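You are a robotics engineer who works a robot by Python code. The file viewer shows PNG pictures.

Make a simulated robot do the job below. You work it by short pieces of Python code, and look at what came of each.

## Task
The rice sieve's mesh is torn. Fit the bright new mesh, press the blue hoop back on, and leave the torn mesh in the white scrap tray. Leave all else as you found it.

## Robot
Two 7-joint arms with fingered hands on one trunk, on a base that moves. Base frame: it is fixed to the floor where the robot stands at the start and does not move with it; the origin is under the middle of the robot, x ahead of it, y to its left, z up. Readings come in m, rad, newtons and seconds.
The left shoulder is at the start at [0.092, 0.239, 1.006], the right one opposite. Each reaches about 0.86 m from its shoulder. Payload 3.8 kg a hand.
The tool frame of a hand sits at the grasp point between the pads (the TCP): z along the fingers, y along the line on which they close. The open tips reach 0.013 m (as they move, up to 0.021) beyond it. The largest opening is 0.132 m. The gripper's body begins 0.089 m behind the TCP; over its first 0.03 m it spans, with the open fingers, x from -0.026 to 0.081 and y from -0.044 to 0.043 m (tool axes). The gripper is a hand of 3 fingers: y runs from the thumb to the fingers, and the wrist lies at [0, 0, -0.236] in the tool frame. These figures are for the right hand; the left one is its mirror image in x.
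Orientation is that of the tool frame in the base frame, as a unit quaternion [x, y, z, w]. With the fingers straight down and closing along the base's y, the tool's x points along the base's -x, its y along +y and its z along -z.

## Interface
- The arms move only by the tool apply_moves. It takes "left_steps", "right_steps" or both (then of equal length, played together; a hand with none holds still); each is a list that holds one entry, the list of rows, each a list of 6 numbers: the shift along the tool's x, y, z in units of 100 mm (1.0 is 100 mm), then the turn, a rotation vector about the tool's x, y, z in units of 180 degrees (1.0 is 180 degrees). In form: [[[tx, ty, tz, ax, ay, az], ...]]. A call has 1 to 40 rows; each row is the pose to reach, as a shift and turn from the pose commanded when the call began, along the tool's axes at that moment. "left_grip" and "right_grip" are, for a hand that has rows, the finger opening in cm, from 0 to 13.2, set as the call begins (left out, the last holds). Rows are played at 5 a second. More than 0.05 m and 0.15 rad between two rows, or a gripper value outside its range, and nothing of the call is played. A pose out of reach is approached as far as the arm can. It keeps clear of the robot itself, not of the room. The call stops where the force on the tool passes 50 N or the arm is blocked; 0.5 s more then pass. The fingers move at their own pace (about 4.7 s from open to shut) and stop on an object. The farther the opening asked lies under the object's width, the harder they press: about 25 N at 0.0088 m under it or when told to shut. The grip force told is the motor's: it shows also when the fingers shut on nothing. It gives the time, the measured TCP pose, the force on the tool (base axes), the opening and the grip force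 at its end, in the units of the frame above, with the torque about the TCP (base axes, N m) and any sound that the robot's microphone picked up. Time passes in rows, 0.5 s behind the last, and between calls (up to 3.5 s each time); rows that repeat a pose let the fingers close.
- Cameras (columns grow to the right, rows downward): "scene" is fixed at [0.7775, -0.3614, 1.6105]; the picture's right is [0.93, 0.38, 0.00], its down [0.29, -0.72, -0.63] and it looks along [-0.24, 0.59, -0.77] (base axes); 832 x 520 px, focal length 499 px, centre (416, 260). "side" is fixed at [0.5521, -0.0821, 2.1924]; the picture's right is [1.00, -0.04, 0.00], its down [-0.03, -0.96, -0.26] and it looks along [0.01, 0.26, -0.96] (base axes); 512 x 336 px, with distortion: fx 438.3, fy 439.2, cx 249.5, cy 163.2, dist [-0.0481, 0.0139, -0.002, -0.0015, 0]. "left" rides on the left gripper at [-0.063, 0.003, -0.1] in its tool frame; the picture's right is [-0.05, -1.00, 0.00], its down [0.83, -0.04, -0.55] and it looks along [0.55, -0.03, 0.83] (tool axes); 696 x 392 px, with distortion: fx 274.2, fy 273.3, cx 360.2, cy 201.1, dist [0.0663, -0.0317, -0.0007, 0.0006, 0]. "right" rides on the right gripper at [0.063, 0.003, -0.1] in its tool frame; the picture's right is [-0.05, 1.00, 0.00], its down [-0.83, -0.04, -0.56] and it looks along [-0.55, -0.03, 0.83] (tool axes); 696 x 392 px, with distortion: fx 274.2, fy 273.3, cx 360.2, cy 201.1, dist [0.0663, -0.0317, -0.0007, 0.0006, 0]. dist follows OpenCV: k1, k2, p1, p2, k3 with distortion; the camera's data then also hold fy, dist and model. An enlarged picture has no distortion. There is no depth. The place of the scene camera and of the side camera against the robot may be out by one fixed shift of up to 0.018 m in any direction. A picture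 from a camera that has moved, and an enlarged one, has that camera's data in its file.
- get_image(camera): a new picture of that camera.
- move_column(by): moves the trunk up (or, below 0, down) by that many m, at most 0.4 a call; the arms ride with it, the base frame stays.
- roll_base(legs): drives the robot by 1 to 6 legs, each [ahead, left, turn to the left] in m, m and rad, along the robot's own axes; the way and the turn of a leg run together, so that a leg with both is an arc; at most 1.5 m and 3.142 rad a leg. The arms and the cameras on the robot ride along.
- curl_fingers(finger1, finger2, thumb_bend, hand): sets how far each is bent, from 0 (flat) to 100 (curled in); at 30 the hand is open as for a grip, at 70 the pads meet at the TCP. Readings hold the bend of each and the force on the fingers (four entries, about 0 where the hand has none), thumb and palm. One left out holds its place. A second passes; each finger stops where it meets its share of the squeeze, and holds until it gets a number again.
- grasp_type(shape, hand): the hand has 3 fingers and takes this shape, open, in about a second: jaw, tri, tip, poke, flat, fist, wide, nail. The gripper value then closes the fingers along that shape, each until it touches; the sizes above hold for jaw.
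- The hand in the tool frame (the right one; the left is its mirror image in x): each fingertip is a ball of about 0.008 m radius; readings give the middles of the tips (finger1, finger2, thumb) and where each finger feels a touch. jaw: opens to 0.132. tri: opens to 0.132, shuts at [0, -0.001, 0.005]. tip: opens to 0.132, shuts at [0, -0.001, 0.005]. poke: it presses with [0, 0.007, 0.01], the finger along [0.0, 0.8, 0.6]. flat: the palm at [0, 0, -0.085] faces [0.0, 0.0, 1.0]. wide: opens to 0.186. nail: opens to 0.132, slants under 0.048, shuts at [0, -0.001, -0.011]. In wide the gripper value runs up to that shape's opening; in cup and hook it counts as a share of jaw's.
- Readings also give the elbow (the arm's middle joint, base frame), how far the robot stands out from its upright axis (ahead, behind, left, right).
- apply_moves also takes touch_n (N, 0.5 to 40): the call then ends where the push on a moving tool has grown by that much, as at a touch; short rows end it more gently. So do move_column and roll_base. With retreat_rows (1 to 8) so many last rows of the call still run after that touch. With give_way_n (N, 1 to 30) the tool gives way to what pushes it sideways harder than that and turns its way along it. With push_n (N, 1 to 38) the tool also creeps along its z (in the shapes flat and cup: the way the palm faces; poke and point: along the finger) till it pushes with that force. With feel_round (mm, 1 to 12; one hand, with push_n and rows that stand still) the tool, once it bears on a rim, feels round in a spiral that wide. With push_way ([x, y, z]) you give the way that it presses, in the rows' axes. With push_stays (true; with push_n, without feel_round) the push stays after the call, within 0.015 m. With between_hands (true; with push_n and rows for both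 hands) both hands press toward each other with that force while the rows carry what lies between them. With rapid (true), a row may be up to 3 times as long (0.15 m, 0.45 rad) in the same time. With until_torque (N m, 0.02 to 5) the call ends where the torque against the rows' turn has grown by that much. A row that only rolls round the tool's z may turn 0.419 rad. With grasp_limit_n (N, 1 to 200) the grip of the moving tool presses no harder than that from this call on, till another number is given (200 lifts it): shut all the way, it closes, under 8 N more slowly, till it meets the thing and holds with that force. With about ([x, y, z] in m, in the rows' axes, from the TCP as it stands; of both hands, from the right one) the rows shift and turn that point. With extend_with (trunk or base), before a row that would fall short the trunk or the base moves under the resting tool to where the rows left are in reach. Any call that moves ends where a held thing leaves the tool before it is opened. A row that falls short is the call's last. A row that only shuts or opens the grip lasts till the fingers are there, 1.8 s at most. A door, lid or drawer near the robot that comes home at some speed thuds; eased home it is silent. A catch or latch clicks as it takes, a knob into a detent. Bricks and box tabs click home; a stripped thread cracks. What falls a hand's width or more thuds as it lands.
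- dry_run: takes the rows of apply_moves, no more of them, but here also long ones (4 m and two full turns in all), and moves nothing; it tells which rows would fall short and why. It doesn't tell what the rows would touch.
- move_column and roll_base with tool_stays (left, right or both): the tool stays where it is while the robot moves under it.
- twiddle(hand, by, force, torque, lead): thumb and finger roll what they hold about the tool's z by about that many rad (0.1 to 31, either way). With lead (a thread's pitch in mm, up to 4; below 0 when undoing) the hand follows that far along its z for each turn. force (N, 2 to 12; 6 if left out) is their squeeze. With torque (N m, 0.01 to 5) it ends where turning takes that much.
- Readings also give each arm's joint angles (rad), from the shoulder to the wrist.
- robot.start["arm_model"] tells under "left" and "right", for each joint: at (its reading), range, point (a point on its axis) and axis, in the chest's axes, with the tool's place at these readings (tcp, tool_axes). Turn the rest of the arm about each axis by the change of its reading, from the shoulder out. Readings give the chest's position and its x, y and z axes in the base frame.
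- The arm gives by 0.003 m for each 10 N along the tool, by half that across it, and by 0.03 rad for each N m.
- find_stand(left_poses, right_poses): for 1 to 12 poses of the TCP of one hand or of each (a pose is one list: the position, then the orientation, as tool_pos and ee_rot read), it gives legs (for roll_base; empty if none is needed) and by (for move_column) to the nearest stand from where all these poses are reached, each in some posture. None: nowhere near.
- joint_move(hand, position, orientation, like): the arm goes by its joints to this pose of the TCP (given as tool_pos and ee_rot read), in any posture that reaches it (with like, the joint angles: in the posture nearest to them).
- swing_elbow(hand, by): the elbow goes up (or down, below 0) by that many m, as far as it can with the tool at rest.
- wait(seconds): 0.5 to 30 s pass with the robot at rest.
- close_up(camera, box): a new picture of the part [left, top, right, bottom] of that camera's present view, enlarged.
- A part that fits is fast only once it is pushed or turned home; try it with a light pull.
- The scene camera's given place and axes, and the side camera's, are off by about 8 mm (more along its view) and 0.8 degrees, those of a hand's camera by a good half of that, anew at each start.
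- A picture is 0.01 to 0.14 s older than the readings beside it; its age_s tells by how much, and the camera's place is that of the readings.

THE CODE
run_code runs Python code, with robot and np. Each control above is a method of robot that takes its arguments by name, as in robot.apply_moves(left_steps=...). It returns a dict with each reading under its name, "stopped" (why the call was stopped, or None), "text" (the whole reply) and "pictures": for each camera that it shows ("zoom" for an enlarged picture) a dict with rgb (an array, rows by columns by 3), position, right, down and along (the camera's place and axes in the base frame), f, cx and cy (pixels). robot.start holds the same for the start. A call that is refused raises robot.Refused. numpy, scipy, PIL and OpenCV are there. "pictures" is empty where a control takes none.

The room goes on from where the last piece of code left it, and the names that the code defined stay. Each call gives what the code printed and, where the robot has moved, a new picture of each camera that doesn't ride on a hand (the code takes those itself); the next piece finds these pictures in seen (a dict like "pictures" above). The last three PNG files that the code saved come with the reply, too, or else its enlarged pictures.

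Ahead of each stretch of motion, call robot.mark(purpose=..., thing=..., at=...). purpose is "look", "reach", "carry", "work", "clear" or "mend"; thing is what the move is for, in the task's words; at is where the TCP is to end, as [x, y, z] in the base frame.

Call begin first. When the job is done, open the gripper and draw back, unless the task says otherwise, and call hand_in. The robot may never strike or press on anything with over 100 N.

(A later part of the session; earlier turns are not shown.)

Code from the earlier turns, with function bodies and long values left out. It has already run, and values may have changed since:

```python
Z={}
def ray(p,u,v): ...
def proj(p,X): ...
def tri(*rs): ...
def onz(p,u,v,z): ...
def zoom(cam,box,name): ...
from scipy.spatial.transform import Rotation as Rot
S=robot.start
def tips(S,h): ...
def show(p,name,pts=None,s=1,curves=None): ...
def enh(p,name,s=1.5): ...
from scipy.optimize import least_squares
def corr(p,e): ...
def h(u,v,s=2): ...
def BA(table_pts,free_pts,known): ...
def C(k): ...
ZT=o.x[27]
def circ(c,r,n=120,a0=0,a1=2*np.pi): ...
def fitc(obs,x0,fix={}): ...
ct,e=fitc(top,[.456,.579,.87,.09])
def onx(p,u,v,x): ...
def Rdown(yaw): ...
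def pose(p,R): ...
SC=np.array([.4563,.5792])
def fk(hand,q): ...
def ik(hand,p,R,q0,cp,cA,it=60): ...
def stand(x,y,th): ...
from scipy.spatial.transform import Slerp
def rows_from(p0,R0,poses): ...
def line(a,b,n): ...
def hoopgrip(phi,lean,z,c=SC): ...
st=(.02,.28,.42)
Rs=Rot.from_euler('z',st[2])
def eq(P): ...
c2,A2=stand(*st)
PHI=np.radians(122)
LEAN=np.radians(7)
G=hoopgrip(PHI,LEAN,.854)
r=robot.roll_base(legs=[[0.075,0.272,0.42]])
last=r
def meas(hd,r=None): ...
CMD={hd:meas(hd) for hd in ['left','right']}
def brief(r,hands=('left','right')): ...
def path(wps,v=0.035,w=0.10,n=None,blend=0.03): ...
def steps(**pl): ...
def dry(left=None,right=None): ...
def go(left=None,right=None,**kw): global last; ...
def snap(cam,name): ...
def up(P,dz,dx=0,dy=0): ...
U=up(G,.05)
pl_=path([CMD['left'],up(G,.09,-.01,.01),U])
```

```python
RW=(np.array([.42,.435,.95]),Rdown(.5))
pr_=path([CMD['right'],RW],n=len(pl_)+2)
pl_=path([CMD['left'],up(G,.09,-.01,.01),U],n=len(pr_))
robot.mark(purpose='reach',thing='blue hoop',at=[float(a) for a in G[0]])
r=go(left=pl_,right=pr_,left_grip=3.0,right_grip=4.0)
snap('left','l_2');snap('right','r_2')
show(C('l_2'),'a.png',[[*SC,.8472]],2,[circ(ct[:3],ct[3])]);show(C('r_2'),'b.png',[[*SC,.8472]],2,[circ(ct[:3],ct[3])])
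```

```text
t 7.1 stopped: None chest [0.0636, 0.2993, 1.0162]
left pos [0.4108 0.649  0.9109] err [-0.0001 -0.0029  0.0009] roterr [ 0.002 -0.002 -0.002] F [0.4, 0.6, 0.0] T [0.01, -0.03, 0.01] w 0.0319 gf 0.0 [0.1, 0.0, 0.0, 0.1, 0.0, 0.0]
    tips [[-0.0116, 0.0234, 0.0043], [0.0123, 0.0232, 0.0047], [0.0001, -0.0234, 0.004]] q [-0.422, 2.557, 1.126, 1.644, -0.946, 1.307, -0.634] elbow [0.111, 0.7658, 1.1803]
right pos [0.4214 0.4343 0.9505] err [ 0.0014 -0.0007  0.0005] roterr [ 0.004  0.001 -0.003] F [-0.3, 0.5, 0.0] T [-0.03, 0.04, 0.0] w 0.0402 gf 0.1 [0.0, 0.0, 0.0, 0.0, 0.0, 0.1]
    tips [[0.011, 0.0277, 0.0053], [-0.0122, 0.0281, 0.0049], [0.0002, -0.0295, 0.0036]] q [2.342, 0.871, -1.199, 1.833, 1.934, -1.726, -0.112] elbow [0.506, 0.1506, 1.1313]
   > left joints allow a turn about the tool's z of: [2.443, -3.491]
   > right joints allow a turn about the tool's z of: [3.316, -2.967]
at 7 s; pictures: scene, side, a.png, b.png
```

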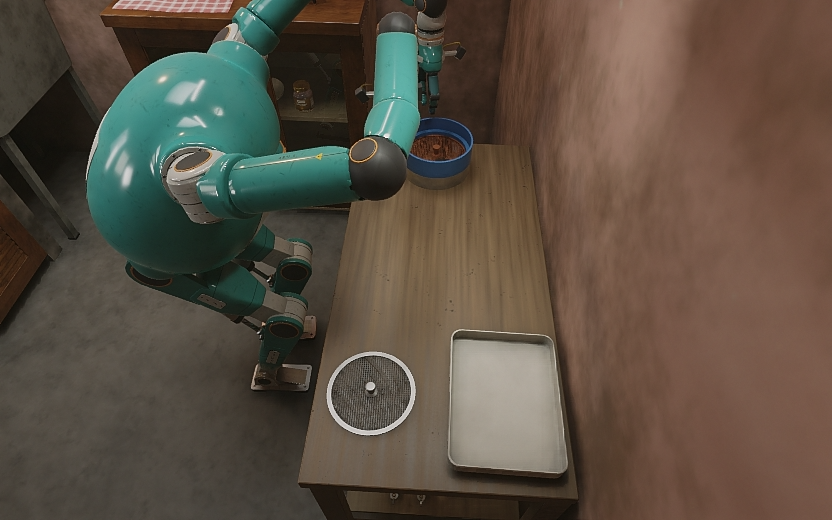

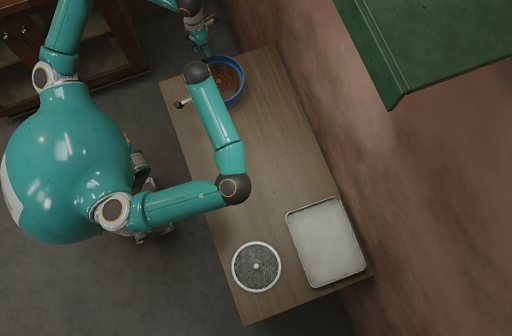

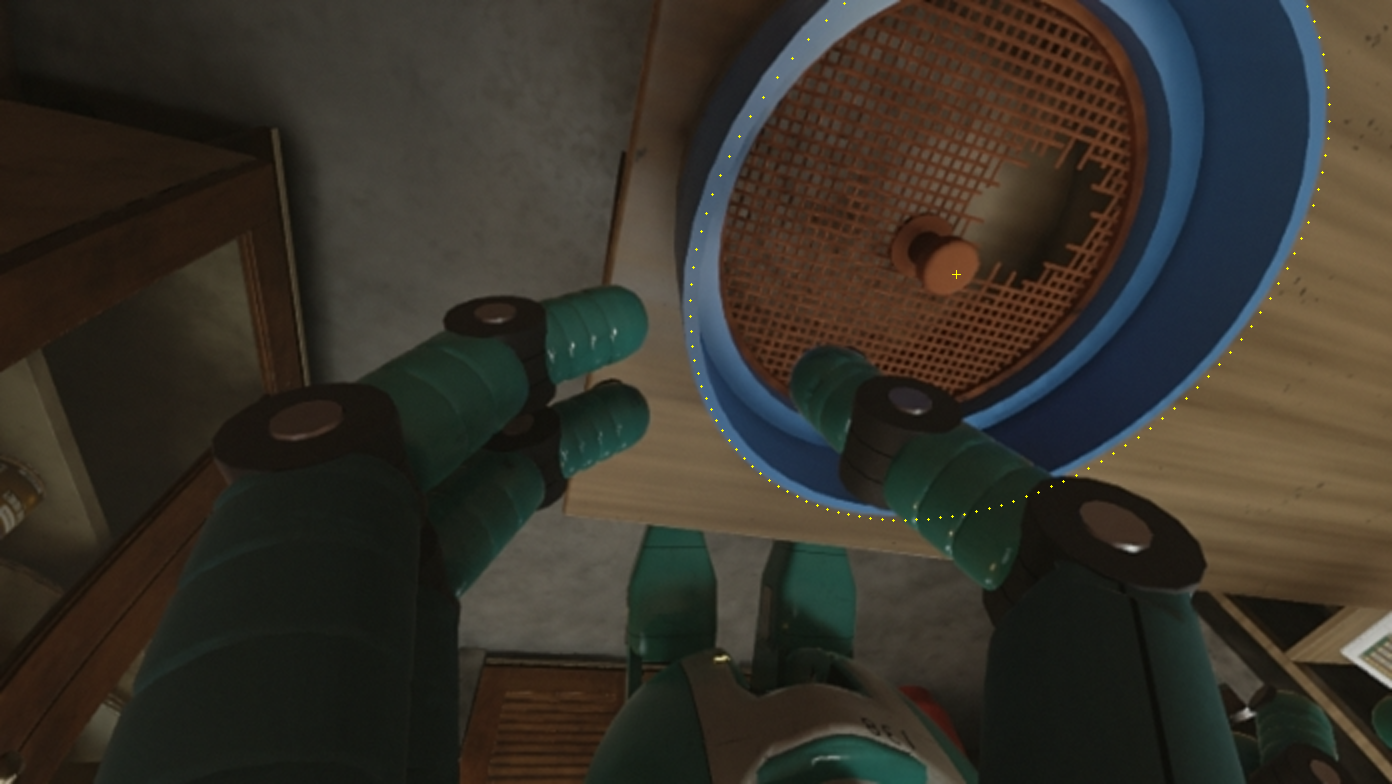

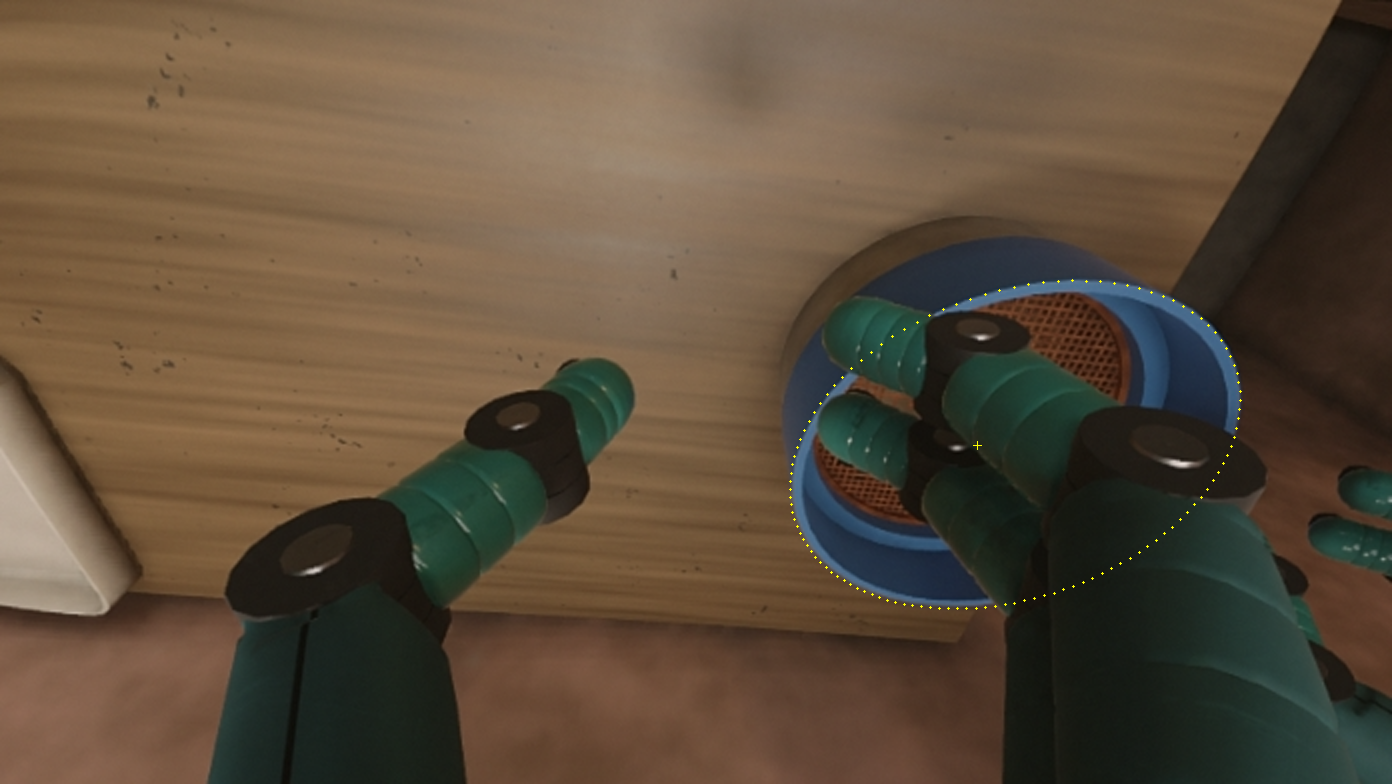

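```python
from scipy.ndimage import map_coordinates,gaussian_filter
def edgepts(p,c,r,chan,n=90,span=8,sign=-1,R=None,thr=4):
    """edge points near a projected circle; sign -1: value falls going outward"""
    a=np.linspace(0,2*np.pi,n,endpoint=False);e=np.stack([np.cos(a),np.sin(a),0*a],1)
    if R is not None: e=R.apply(e)
    uv=proj(p,np.array(c)+r*e);tg=np.roll(uv,-1,0)-np.roll(uv,1,0);nr=np.stack([tg[:,1],-tg[:,0]],1);nr/=np.linalg.norm(nr,axis=1)[:,None]
    nr*=np.sign(((proj(p,np.array(c)+r*1.02*e)-uv)*nr).sum(1))[:,None]
    im=gaussian_filter(chan(p['rgb'].astype(float)),.7);H,W=im.shape;t=np.arange(-span,span+.01,.25);out=[]
    for u,d in zip(uv,nr):
        q=u+t[:,None]*d
        if q.min()<1 or q[:,0].max()>W-2 or q[:,1].max()>H-2: continue
        g=sign*np.gradient(map_coordinates(im,[q[:,1],q[:,0]],order=3),.25);i=g.argmax()
        if g[i]>thr and 0<i<len(t)-1: out.append(q[i])
    return np.array(out)
blue=lambda im:im[...,2]-im[...,0]
def fitring(obs,c0,r,free='xy'):
    idx={'x':0,'y':1,'z':2,'a':3,'b':4,'r':5};fr=[idx[k] for k in free];v0=np.r_[c0,0,0,r]
    rays=[ray(C(k),*uv) for k,pts in obs.items() for uv in pts];O=np.array([a for a,b in rays]);D=np.array([b for a,b in rays])
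    def res(x):
        v=v0.copy();v[fr]=x;n=Rot.from_rotvec([v[3],v[4],0]).apply([0,0,1])
        X=O+D*(((v[:3]-O)@n)/(D@n))[:,None]
        return (np.linalg.norm(X-v[:3],axis=1)-v[5])*1000
    q=least_squares(res,v0[fr],loss='soft_l1',f_scale=.5,x_scale=.01);q=least_squares(res,q.x,loss='cauchy',f_scale=.3,x_scale=.01);v=v0.copy();v[fr]=q.x
    return v,round(float(np.median(np.abs(q.fun))),2),len(O)
for k in ['l_2','r_2','r_1','sc_sieve','si_sieve']:
    pts=edgepts(C(k),ct[:3],ct[3],blue)
    print(k,fitring({k:pts},ct[:3],ct[3],'xy'),fitring({k:pts},ct[:3],ct[3],'xyz'))
print(onz(C('l_2'),*h(951,267),.8472))
show(C('l_2'),'a.png',tips(last,'left'),2)
```

```text
l_2 (array([0.4571, 0.5823, 0.8701, 0.    , 0.    , 0.0873]), 0.17, 65) (array([0.4569, 0.5818, 0.8697, 0.    , 0.    , 0.0873]), 0.09, 65)
r_2 (array([0.4556, 0.5795, 0.8701, 0.    , 0.    , 0.0873]), 0.41, 62) (array([0.4559, 0.5801, 0.8688, 0.    , 0.    , 0.0873]), 0.13, 62)
r_1 (array([0.4544, 0.5789, 0.8701, 0.    , 0.    , 0.0873]), 0.13, 90) (array([0.4544, 0.5789, 0.8701, 0.    , 0.    , 0.0873]), 0.13, 90)
sc_sieve (array([0.456 , 0.5795, 0.8701, 0.    , 0.    , 0.0873]), 0.12, 90) (array([0.456 , 0.5795, 0.8701, 0.    , 0.    , 0.0873]), 0.12, 90)
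si_sieve (array([0.4561, 0.5788, 0.8701, 0.    , 0.    , 0.0873]), 0.13, 90) (array([0.456 , 0.5799, 0.8681, 0.    , 0.    , 0.0873]), 0.06, 90)
[0.4571 0.5825 0.8472]
at 7 s; pictures: a.png
```

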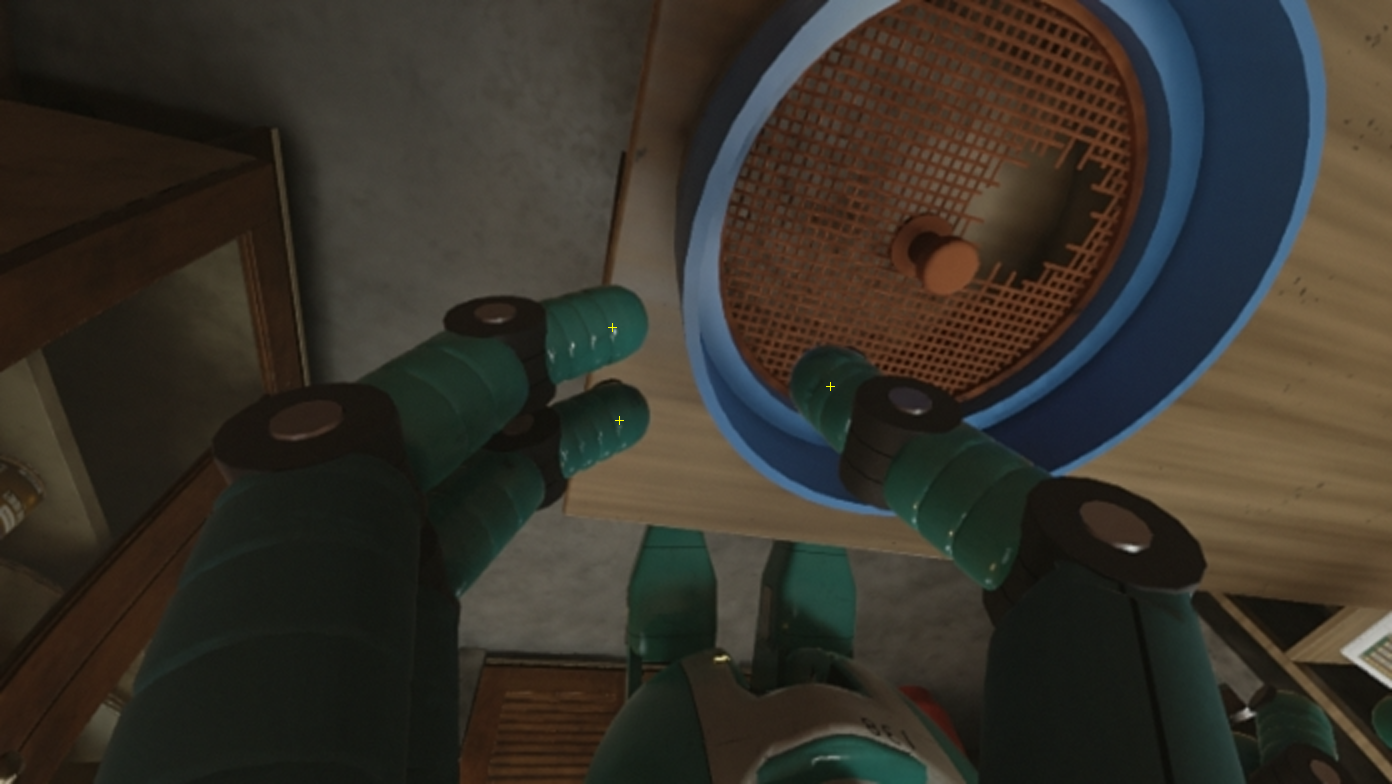

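```python
CMD['left']=(meas('left')[0],CMD['left'][1])
SCL=np.array([.457,.5818])
G=hoopgrip(PHI,LEAN,.852,SCL)
r=go(left=path([CMD['left'],G],n=5))
r=go(left=[G]*4,left_grip=0)
snap('left','l_3');snap('right','r_3');M3=meas('left')
v=fitring({'l_3':edgepts(C('l_3'),[*SCL,.87],ct[3],blue,span=10)},[*SCL,.87],ct[3],'xyzab');print(v)
zoom('scene',[380,100,500,200],'sc_3')
show(C('l_3'),'a.png',None,2,[circ([*SCL,.87],ct[3])]);show(C('sc_3'),'b.png',None,1,[circ(ct[:3],ct[3])])
```

```text
t 8.6 stopped: None chest [0.0636, 0.2993, 1.0162]
left pos [0.4109 0.6552 0.8574] err [-0.0007  0.0007 -0.0006] roterr [ 0.002 -0.002 -0.006] F [0.3, -0.4, 0.3] T [-0.01, 0.01, 0.03] w 0.0319 gf 0.2 [0.0, 0.0, 0.0, 0.1, 0.0, 0.1]
    tips [[-0.0116, 0.0234, 0.0043], [0.0123, 0.0232, 0.0047], [0.0001, -0.0234, 0.004]] q [-0.496, 2.564, 1.07, 1.691, -0.997, 1.175, -0.634] elbow [0.1194, 0.7706, 1.1644]
   > left joints allow a turn about the tool's z of: [2.443, -3.491]
t 10.8 stopped: None chest [0.0637, 0.2992, 1.0162]
left pos [0.4105 0.6543 0.8578] err [-0.0011 -0.0002 -0.0002] roterr [ 0.002 -0.002 -0.006] F [0.9, -1.3, 0.0] T [0.05, -0.02, -0.03] w 0.0024 gf 25.2 [9.4, 9.4, 0.0, 0.1, 20.9, 0.0]
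    tips [[-0.0119, 0.0053, 0.0041], [0.0122, 0.0049, 0.0043], [-0.0003, -0.0082, 0.0023]] q [-0.496, 2.566, 1.07, 1.693, -0.997, 1.173, -0.632] elbow [0.1194, 0.7706, 1.1644]
   > left_mean force: [0.32, -0.43, -0.02]
   > left_touch: [[-0.0105, -0.0004, 0.0043], [0.0115, 0.0005, 0.0036], [-0.0011, -0.0027, 0.0018]]
   > right_mean force: [-0.06, 0.0, -0.08]
   > left joints allow a turn about the tool's z of: [2.443, -3.491]
(array([ 0.4551,  0.5812,  0.8707,  0.0005, -0.0052,  0.0873]), 0.07, 42)
at 11 s; pictures: scene, side, a.png, b.png
```

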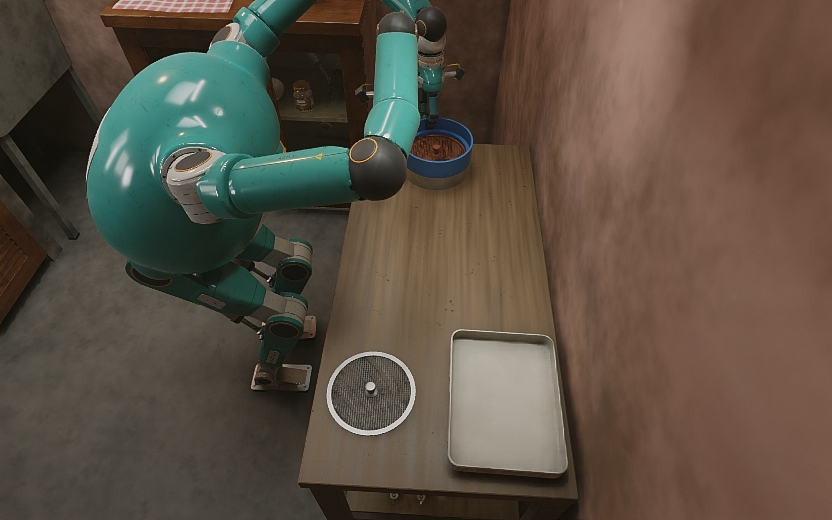

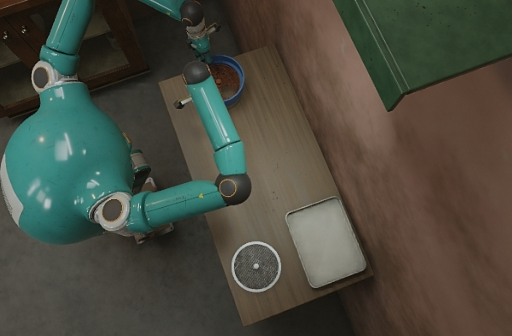

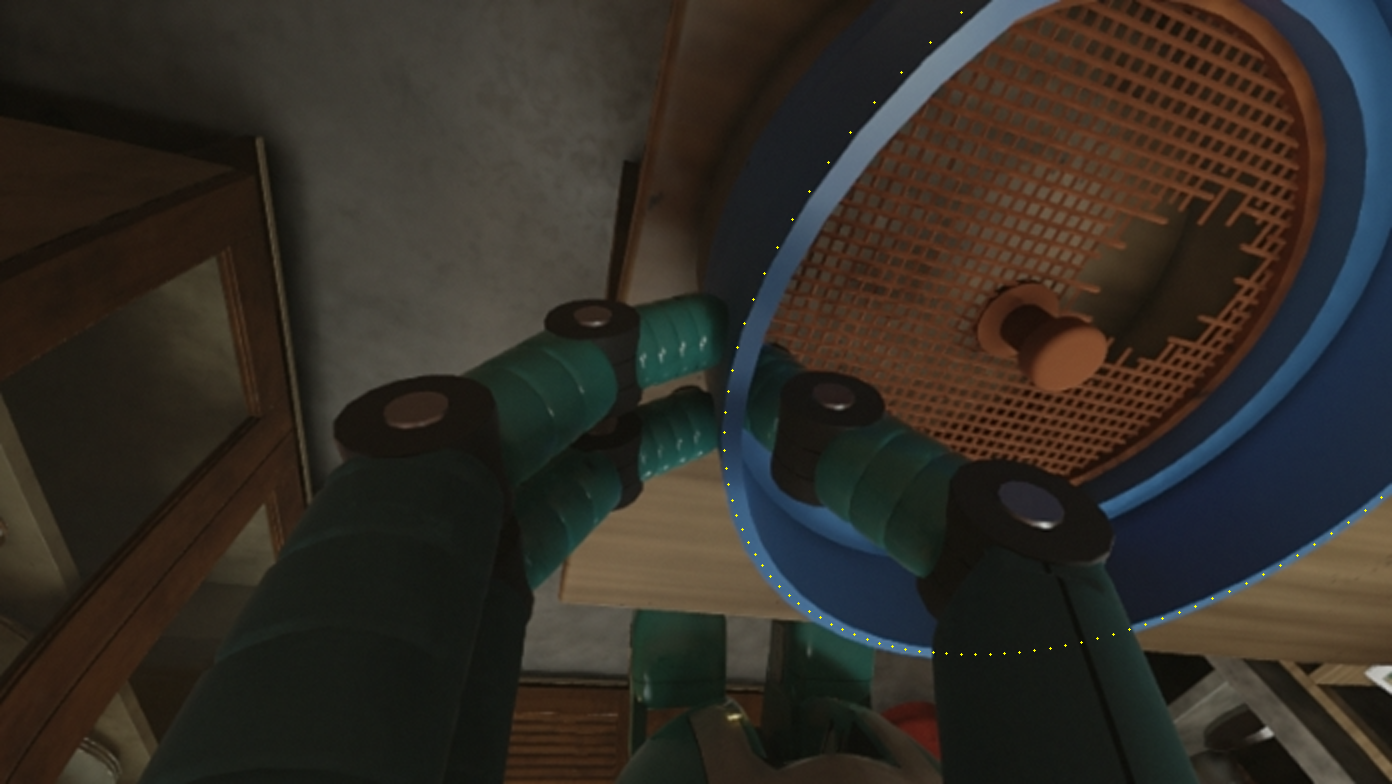

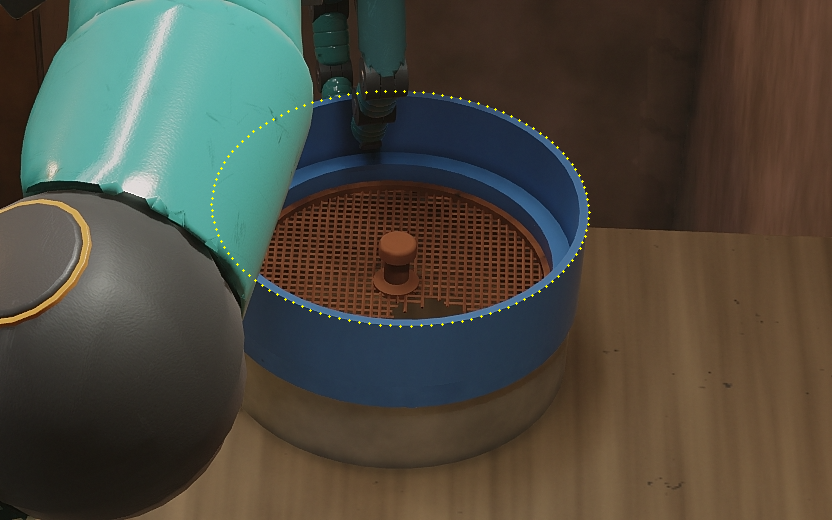

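```python
robot.mark(purpose='work',thing='blue hoop',at=[float(a) for a in up(G,.008)[0]])
r=go(left=line(G,up(G,.008),5),touch_n=18)
def look(n,hoop=None):
    snap('left',f'l_{n}');snap('right',f'r_{n}');zoom('scene',[380,100,500,200],f'sc_{n}')
    show(C(f'l_{n}'),'a.png',None,2);show(C(f'sc_{n}'),'b.png',None,1,[circ(ct[:3],ct[3],40),circ([*SC,ZT],.085,40)]);show(C(f'r_{n}'),'c.png',None,2)
look(4)
```

```text
t 12.3 stopped: None chest [0.0638, 0.2995, 1.0166]
left pos [0.4125 0.6554 0.8635] err [ 0.0009  0.0009 -0.0025] roterr [ 0.004 -0.002 -0.006] F [0.9, -0.9, -4.1] T [0.05, 0.04, -0.04] w 0.0024 gf 24.6 [9.2, 10.4, 0.1, 0.0, 20.8, 0.0]
    tips [[-0.0119, 0.0053, 0.0041], [0.0114, 0.0058, 0.0041], [-0.0003, -0.0082, 0.0023]] q [-0.506, 2.562, 1.1, 1.679, -1.002, 1.203, -0.63] elbow [0.1182, 0.7715, 1.1677]
   > left_touch: [[-0.0115, 0.0, 0.0036], [0.0111, 0.0009, 0.0052], [-0.0014, -0.0031, 0.003]]
   > left joints allow a turn about the tool's z of: [2.443, -3.491]
at 12 s; pictures: scene, side, a.png, b.png, c.png
```

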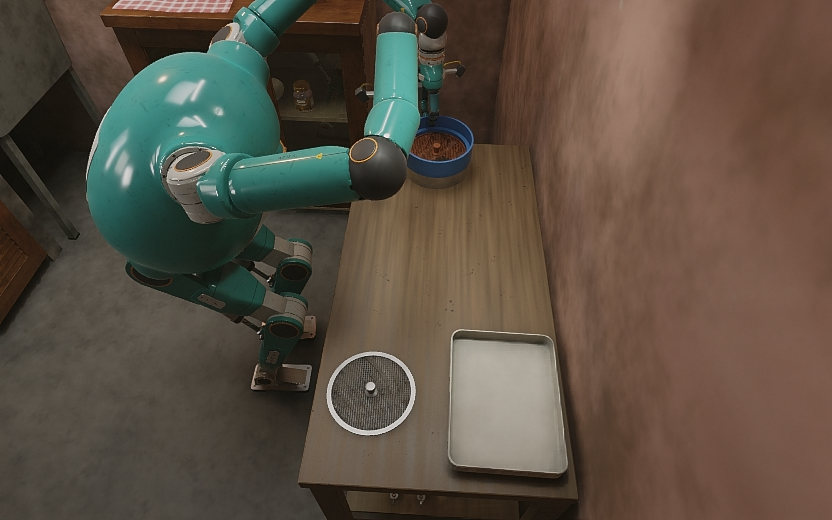

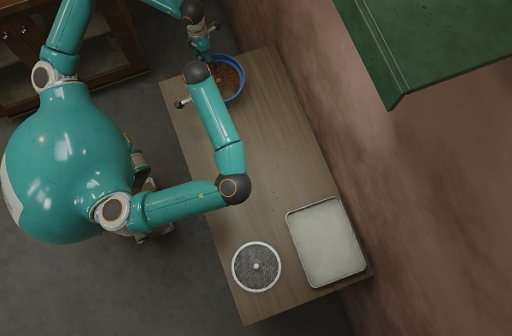

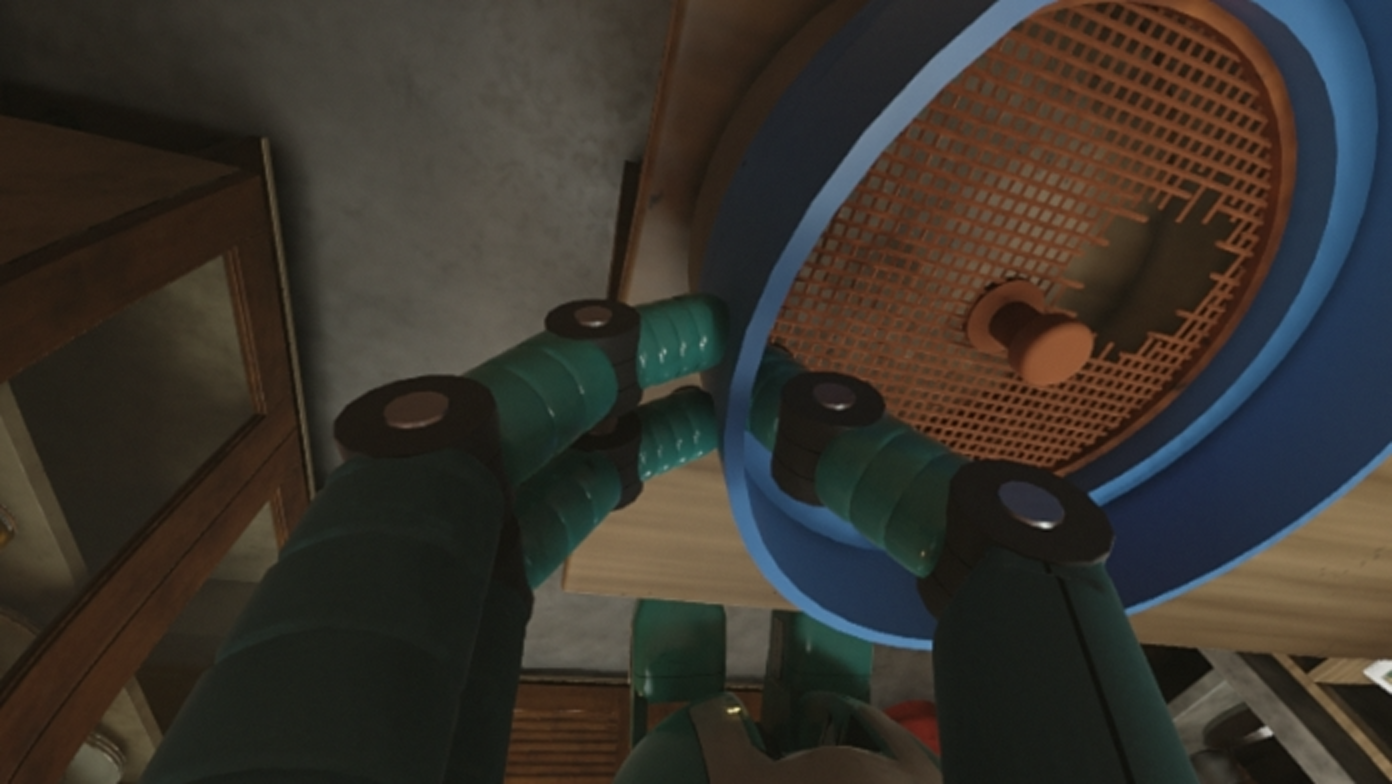

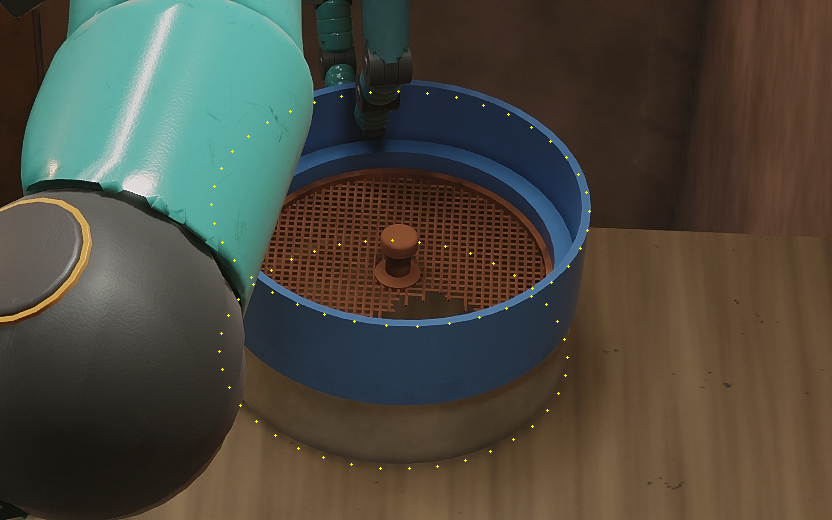

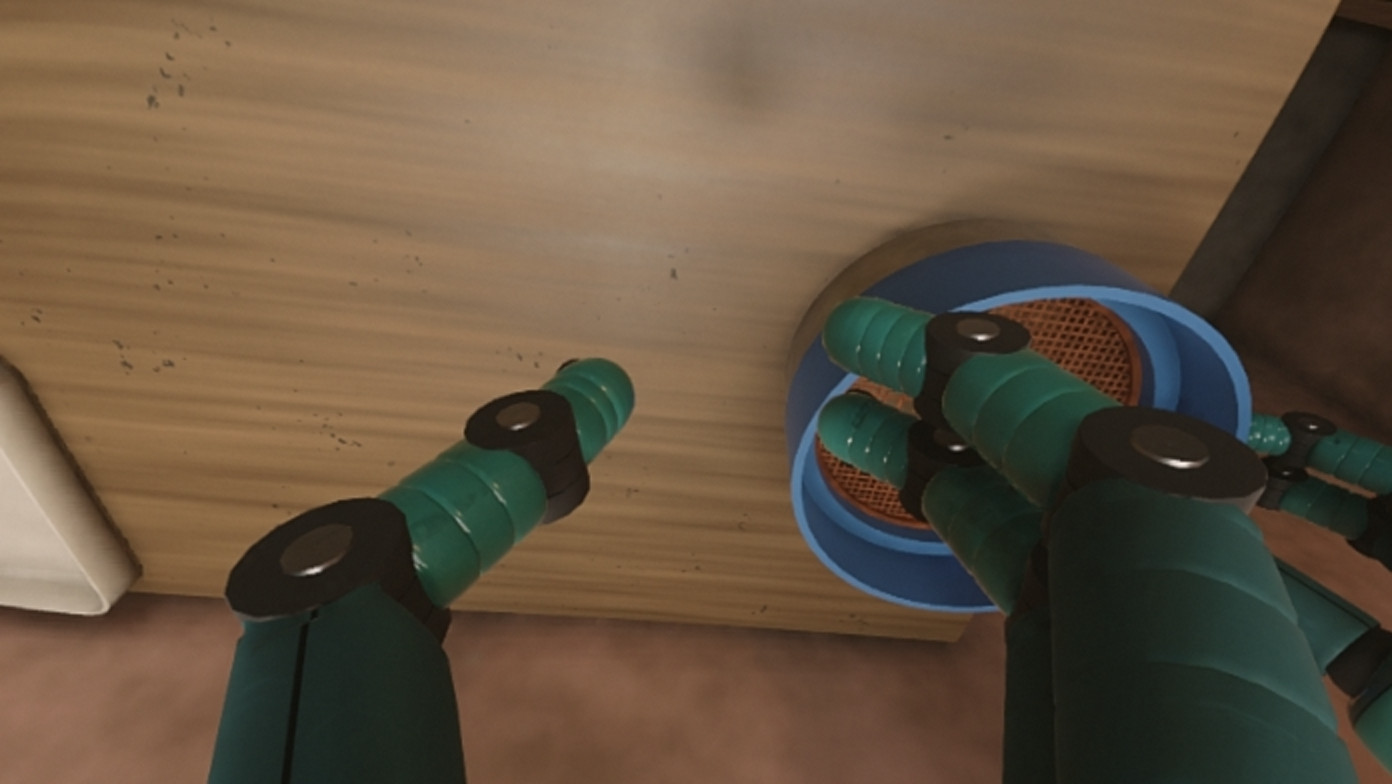

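```python
def spheres(hd,P,w):
    y=w/2+.008;s=[]
    for x,sg in [(.012,1),(-.012,1),(0,-1)]:
        s+=[(x,sg*y,.004,.008),(x,sg*(y*.8+.019),-.014,.012),(x,sg*(y*.6+.026),-.03,.011),(x,sg*(y*.4+.032),-.045,.014),(x,sg*(y*.2+.031),-.067,.012)]
    s+=[(0,.018,-.11,.031),(0,-.018,-.11,.031),(0,0,-.15,.042),(0,0,-.19,.042),(0,0,-.236,.052),(.07,0,-.11,.02),(-.055,0,-.13,.028)]
    s=np.array(s)
    if hd=='left': s[:,0]*=-1
    return P[0]+P[1].apply(s[:,:3]),s[:,3]
def gap(PL,PR,wl=.002,wr=.04):
    a,ra=spheres('left',PL,wl);b,rb=spheres('right',PR,wr)
    return (np.linalg.norm(a[:,None]-b[None],axis=2)-ra[:,None]-rb[None]).min()
def gapring(PR,c,wr=.04):
    b,rb=spheres('right',PR,wr);a=np.vstack([circ(np.array(c)-[0,0,dz],.085) for dz in (0,.016,.032,.048)])
    return (np.linalg.norm(a[:,None]-b[None],axis=2)-.002-rb[None]).min()
e_=np.array([np.cos(PHI),np.sin(PHI),0]);t_=np.array([-np.sin(PHI),np.cos(PHI),0])
def holdpose(lean,off,z):
    R=Rot.from_rotvec(-t_*np.radians(lean))*Rdown(1.92)
    return np.r_[.4565,.5805,z]+e_*off-R.apply([.005,0,.0045]),R
for lean in [10,15,20,25]:
    for off in [-.005,0,.008]:
        H=holdpose(lean,off,.834);print(lean,off,[round(gap(meas('left'),up(H,d)),3) for d in (0,.03,.06)],round(gapring(H,[*SC,.872]),3))
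H=holdpose(20,0,.845);H1=(H[0]-e_*.02+[0,0,.075],H[1])
pr_=path([CMD['right'],H1,H],v=.03,w=.12);print(len(pr_),[round(min(gap(meas('left'),p),gapring(p,[*SC,.872])),3) for p in pr_]);dry(right=pr_+[up(H,-.015)])
```

```text
10 -0.005 [np.float64(-0.005), np.float64(0.003), np.float64(0.01)] 0.023
10 0 [np.float64(-0.01), np.float64(-0.001), np.float64(0.005)] 0.025
10 0.008 [np.float64(-0.018), np.float64(-0.007), np.float64(-0.002)] 0.024
15 -0.005 [np.float64(0.007), np.float64(0.015), np.float64(0.022)] 0.021
15 0 [np.float64(0.002), np.float64(0.011), np.float64(0.018)] 0.023
15 0.008 [np.float64(-0.006), np.float64(0.004), np.float64(0.01)] 0.025
20 -0.005 [np.float64(0.02), np.float64(0.027), np.float64(0.028)] 0.019
20 0 [np.float64(0.015), np.float64(0.023), np.float64(0.023)] 0.021
20 0.008 [np.float64(0.007), np.float64(0.016), np.float64(0.017)] 0.024
25 -0.005 [np.float64(0.033), np.float64(0.034), np.float64(0.028)] 0.017
25 0 [np.float64(0.028), np.float64(0.03), np.float64(0.024)] 0.019
25 0.008 [np.float64(0.02), np.float64(0.024), np.float64(0.018)] 0.019
17 [np.float64(0.07), np.float64(0.067), np.float64(0.064), np.float64(0.061), np.float64(0.06), np.float64(0.055), np.float64(0.05), np.float64(0.048), np.float64(0.049), np.float64(0.05), np.float64(0.051), np.float64(0.051), np.float64(0.043), np.float64(0.035), np.float64(0.029), np.float64(0.022), np.float64(0.017)]
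every row is in reach
right fingertips at the last pose, as now bent (base frame): [[0.433, 0.564, 0.83], [0.426, 0.585, 0.838], [0.483, 0.595, 0.831]]
at 12 s; pictures: scene, side
```

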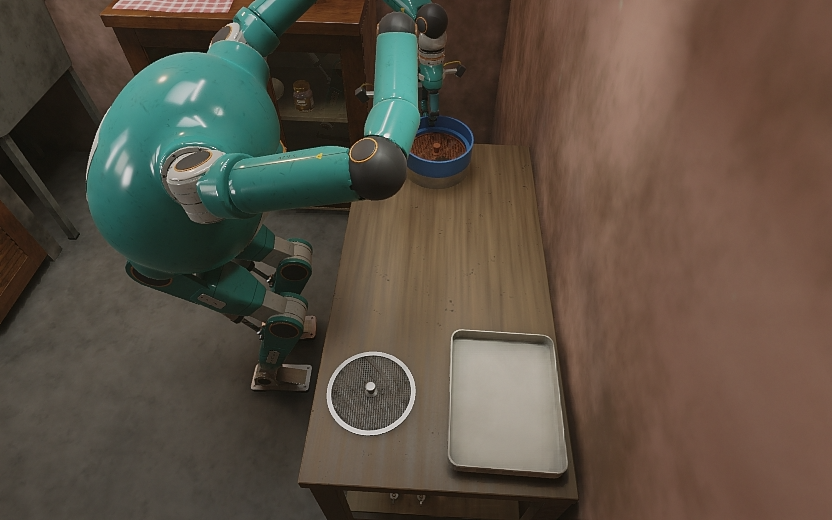

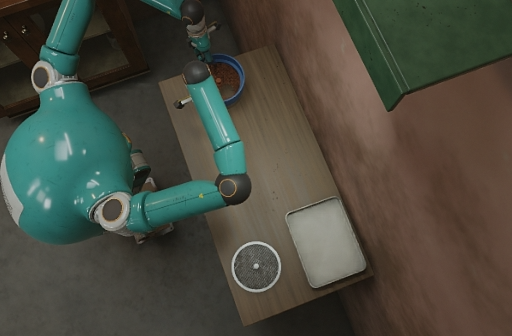

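```python
CMD['right']=(meas('right')[0],CMD['right'][1])
H=holdpose(22,0,.846);H1=(H[0]-e_*.02+[0,0,.075],H[1])
robot.mark(purpose='reach',thing='torn mesh (to hold the sieve down)',at=[float(a) for a in up(H,-.012)[0]])
r=go(right=path([CMD['right'],H1,H],v=.03,w=.12))
if not r['stopped']:
    robot.mark(purpose='work',thing='rice sieve (hold it down)',at=[float(a) for a in up(H,-.014)[0]])
    dn=[float(a) for a in H[1].inv().apply([0,0,-1])]
    r=go(right=[H]*3,push_n=20,push_way=dn,push_stays=True);brief(r,['left'])
look(5)
```

```text
t 16.0 stopped: None chest [0.0638, 0.2995, 1.0159]
right pos [0.4564 0.5822 0.8522] err [ 0.0005 -0.0013  0.0002] roterr [ 0.003 -0.    -0.003] F [-0.1, -0.1, 0.6] T [-0.03, 0.02, -0.01] w 0.0402 gf 0.0 [0.0, 0.1, 0.0, 0.0, 0.0, 0.0]
    tips [[0.011, 0.0277, 0.0053], [-0.0122, 0.0281, 0.0049], [0.0002, -0.0295, 0.0036]] q [2.028, 0.616, -1.101, 1.454, 1.679, -1.405, -1.792] elbow [0.5099, 0.2125, 1.0198]
   > left_touch: [[-0.0109, -0.0005, 0.0031], [0.0114, -0.0003, 0.0056], [-0.0008, -0.0036, 0.0022]]
   > right joints allow a turn about the tool's z of: [4.887, -1.222]
t 17.0 stopped: None chest [0.0631, 0.2988, 1.0161]
right pos [0.4573 0.5829 0.8406] err [ 0.0014 -0.0006 -0.0114] roterr [ 0.008 -0.004 -0.003] F [-0.1, 0.7, 9.9] T [-0.03, 0.0, -0.02] w 0.0406 gf 0.0 [4.9, 0.0, 0.0, 0.0, 5.1, 0.1]
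    tips [[0.011, 0.0277, 0.0053], [-0.0122, 0.0281, 0.0049], [0.0002, -0.0295, 0.0036]] q [2.004, 0.616, -1.107, 1.461, 1.658, -1.386, -1.798] elbow [0.5089, 0.2087, 1.008]
   > left_mean force: [-0.31, 0.09, -3.64]
   > left_touch: [[-0.0107, -0.0003, 0.0046], [0.0104, 0.0, 0.0044], [-0.0013, -0.0038, 0.0025]]
   > right_mean force: [0.18, 0.16, 3.87]
   > right_still pressing with: 20
   > right_touch: [[0.0162, 0.0276, 0.0136], -, [0.0051, -0.0324, 0.0137]]
   > right joints allow a turn about the tool's z of: [4.887, -1.047]
   > heard: pop
t 17.0 stopped: None chest [0.0631, 0.2988, 1.0161]
left pos [0.4119 0.6552 0.8655] err [ 0.0003  0.0007 -0.0005] roterr [ 0.003 -0.004 -0.006] F [-0.2, -0.4, -1.3] T [0.11, 0.07, 0.03] w 0.0026 gf 25.0 [10.3, 10.6, 0.0, 0.0, 21.0, 0.0]
    tips [[-0.0119, 0.0053, 0.0041], [0.0116, 0.0051, 0.004], [-0.0003, -0.0082, 0.0023]] q [-0.501, 2.559, 1.1, 1.682, -1.0, 1.204, -0.63] elbow [0.1166, 0.7727, 1.1628]
   > left_mean force: [-0.31, 0.09, -3.64]
   > left_touch: [[-0.0107, -0.0003, 0.0046], [0.0104, 0.0, 0.0044], [-0.0013, -0.0038, 0.0025]]
   > right_mean force: [0.18, 0.16, 3.87]
   > right_still pressing with: 20
   > right_touch: [[0.0162, 0.0276, 0.0136], -, [0.0051, -0.0324, 0.0137]]
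   > right joints allow a turn about the tool's z of: [4.887, -1.047]
   > heard: pop
at 17 s; pictures: scene, side, a.png, b.png, c.png
```

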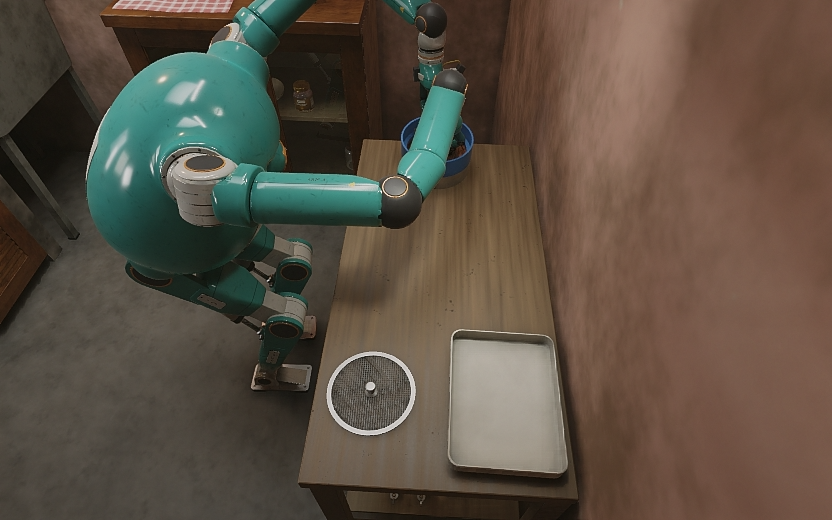

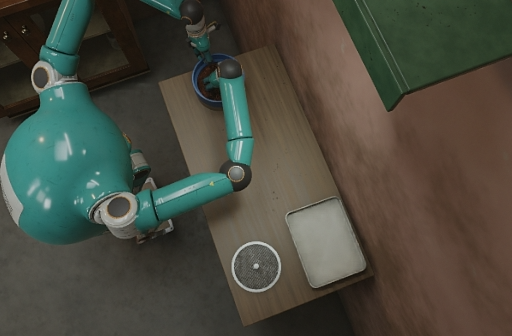

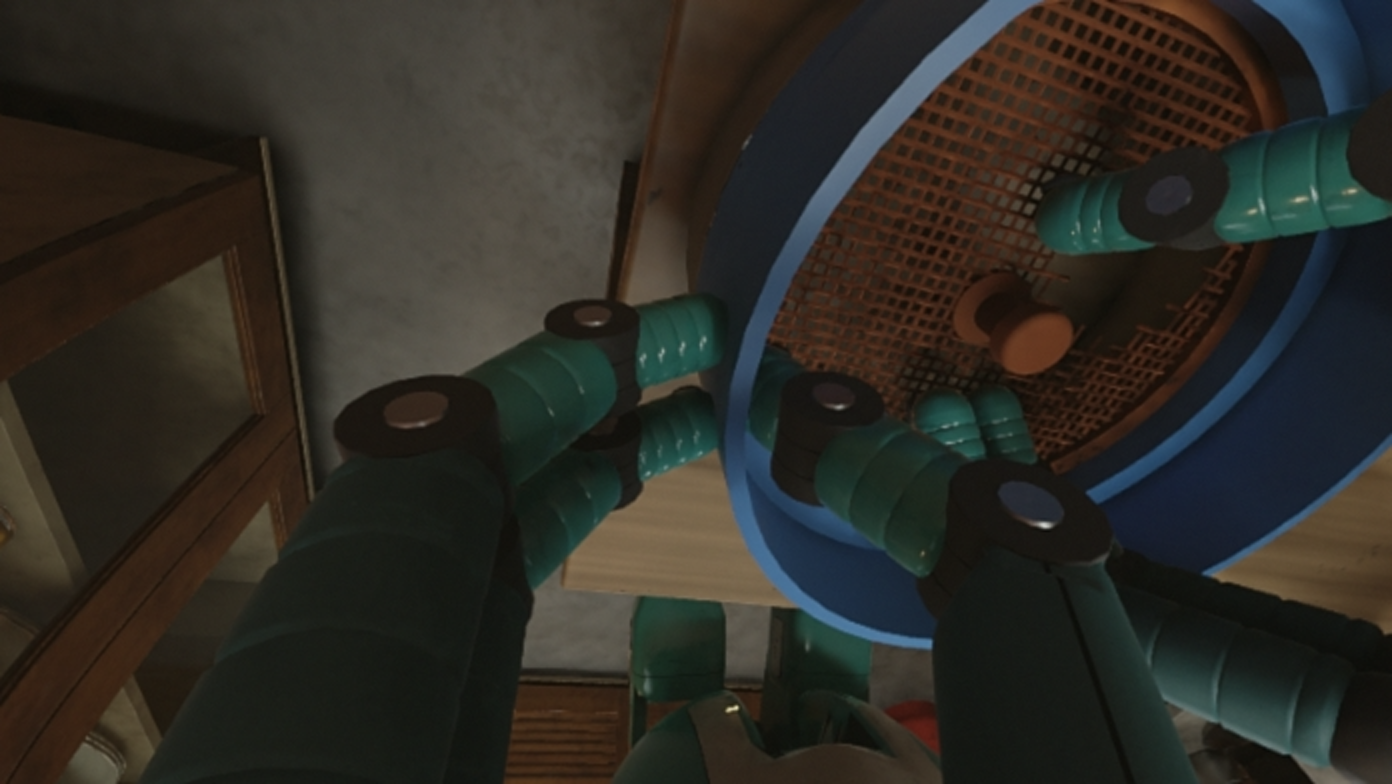

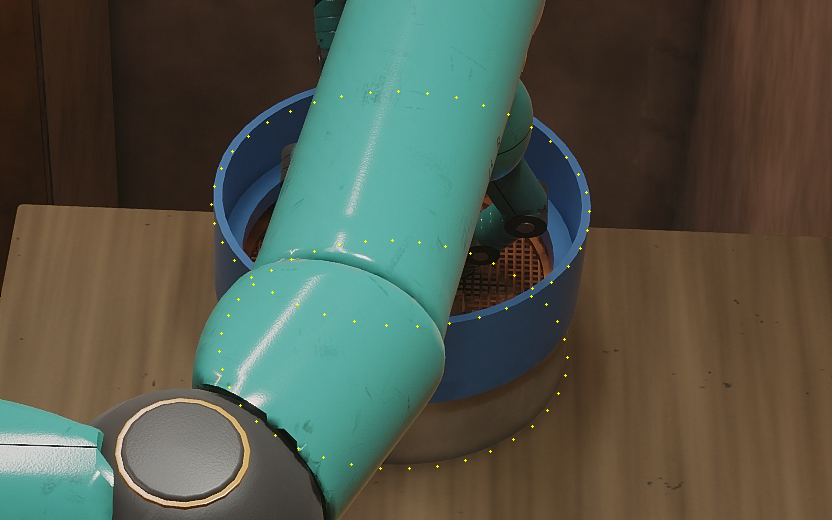

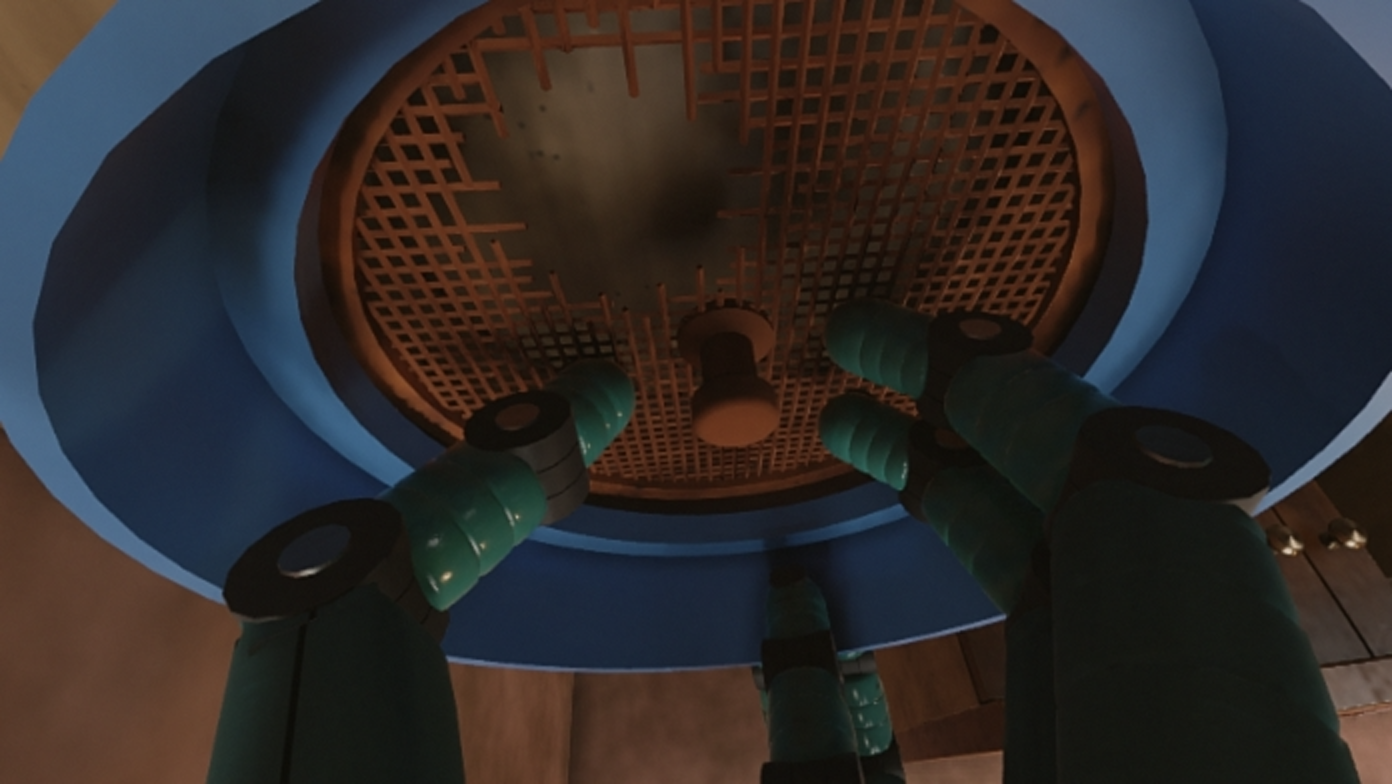

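```python
def fithoop(k,c0,ab=(0,0),span=12):
    v=np.r_[c0,ab,ct[3]]
    for sp in (span,5,3):
        pts=edgepts(C(k),v[:3],ct[3],blue,n=160,span=sp,R=Rot.from_rotvec([v[3],v[4],0]))
        v,e,n=fitring({k:pts},v[:3],ct[3],'xyzab')
    return v,e,n
for k in ['l_3','l_4','l_5','sc_3','sc_4','sc_5']: print(k,fithoop(k,[.456,.581,.871]))
CMD['right']=(up(meas('right'),-.005)[0],CMD['right'][1])
GL=hoopgrip(PHI,LEAN+np.radians(2.8),.852,SCL)
L1=up(GL,.058)
R1=(np.array([.485,.535,.985]),Rot.from_rotvec(-t_*np.radians(12))*Rdown(1.55))
pr_=path([CMD['right'],(CMD['right'][0]-e_*.012+[0,0,.05],CMD['right'][1]),R1],n=10)
pl_=path([CMD['left'],up(GL,.02),L1],n=10,blend=.005)
print([round(min(gap(a,b),gapring(b,[*SC,.87+a[0][2]-G[0][2]])),3) for a,b in zip(pl_,pr_)])
robot.mark(purpose='carry',thing='blue hoop',at=[float(a) for a in L1[0]])
r=go(left=pl_,right=pr_)
look(6)
```

```text
l_3 (array([ 0.4548,  0.581 ,  0.8704, -0.0016, -0.0047,  0.0873]), 0.01, 75)
l_4 (array([0.4565, 0.5802, 0.8732, 0.0352, 0.017 , 0.0873]), 0.01, 79)
l_5 (array([0.4561, 0.5806, 0.8749, 0.0371, 0.0262, 0.0873]), 0.02, 71)
sc_3 (array([0.4556, 0.5809, 0.8689, 0.0007, 0.0023, 0.0873]), 0.0, 108)
sc_4 (array([0.4567, 0.58  , 0.8731, 0.0357, 0.0222, 0.0873]), 0.01, 107)
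sc_5 (array([0.4567, 0.58  , 0.8738, 0.0392, 0.0324, 0.0873]), 0.01, 99)
[np.float64(0.018), np.float64(0.019), np.float64(0.022), np.float64(0.022), np.float64(0.024), np.float64(0.028), np.float64(0.032), np.float64(0.036), np.float64(0.039), np.float64(0.042)]
t 20.1 stopped: None chest [0.0637, 0.2994, 1.0157]
left pos [0.4119 0.6564 0.9151] err [ 0.0005  0.0016 -0.0008] roterr [ 0.005  0.004 -0.004] F [0.3, 0.5, -2.5] T [0.18, 0.08, -0.01] w 0.0026 gf 24.8 [11.4, 12.3, 0.0, 0.1, 23.8, 0.1]
    tips [[-0.0119, 0.0053, 0.0041], [0.0114, 0.0057, 0.0042], [-0.0002, -0.0094, 0.0026]] q [-0.431, 2.524, 1.136, 1.635, -0.927, 1.3, -0.668] elbow [0.1019, 0.774, 1.1729]
right pos [0.4836 0.5345 0.9823] err [-0.0014 -0.0005 -0.0027] roterr [0.005 0.003 0.001] F [0.2, 0.0, -0.4] T [0.0, 0.03, 0.0] w 0.0405 gf 0.0 [0.0, 0.1, 0.0, 0.1, 0.1, 0.0]
    tips [[0.011, 0.0277, 0.0053], [-0.0122, 0.0281, 0.0049], [0.0002, -0.0295, 0.0036]] q [2.297, 0.672, -1.079, 1.314, 1.833, -1.73, -1.466] elbow [0.4982, 0.213, 1.1115]
   > left_touch: [[-0.0117, 0.001, 0.0055], [0.0088, 0.0009, 0.0083], [-0.0008, -0.0032, 0.0016]]
   > left joints allow a turn about the tool's z of: [2.443, -3.665]
   > right joints allow a turn about the tool's z of: [4.887, -1.571]
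at 20 s; pictures: scene, side, a.png, b.png, c.png
```

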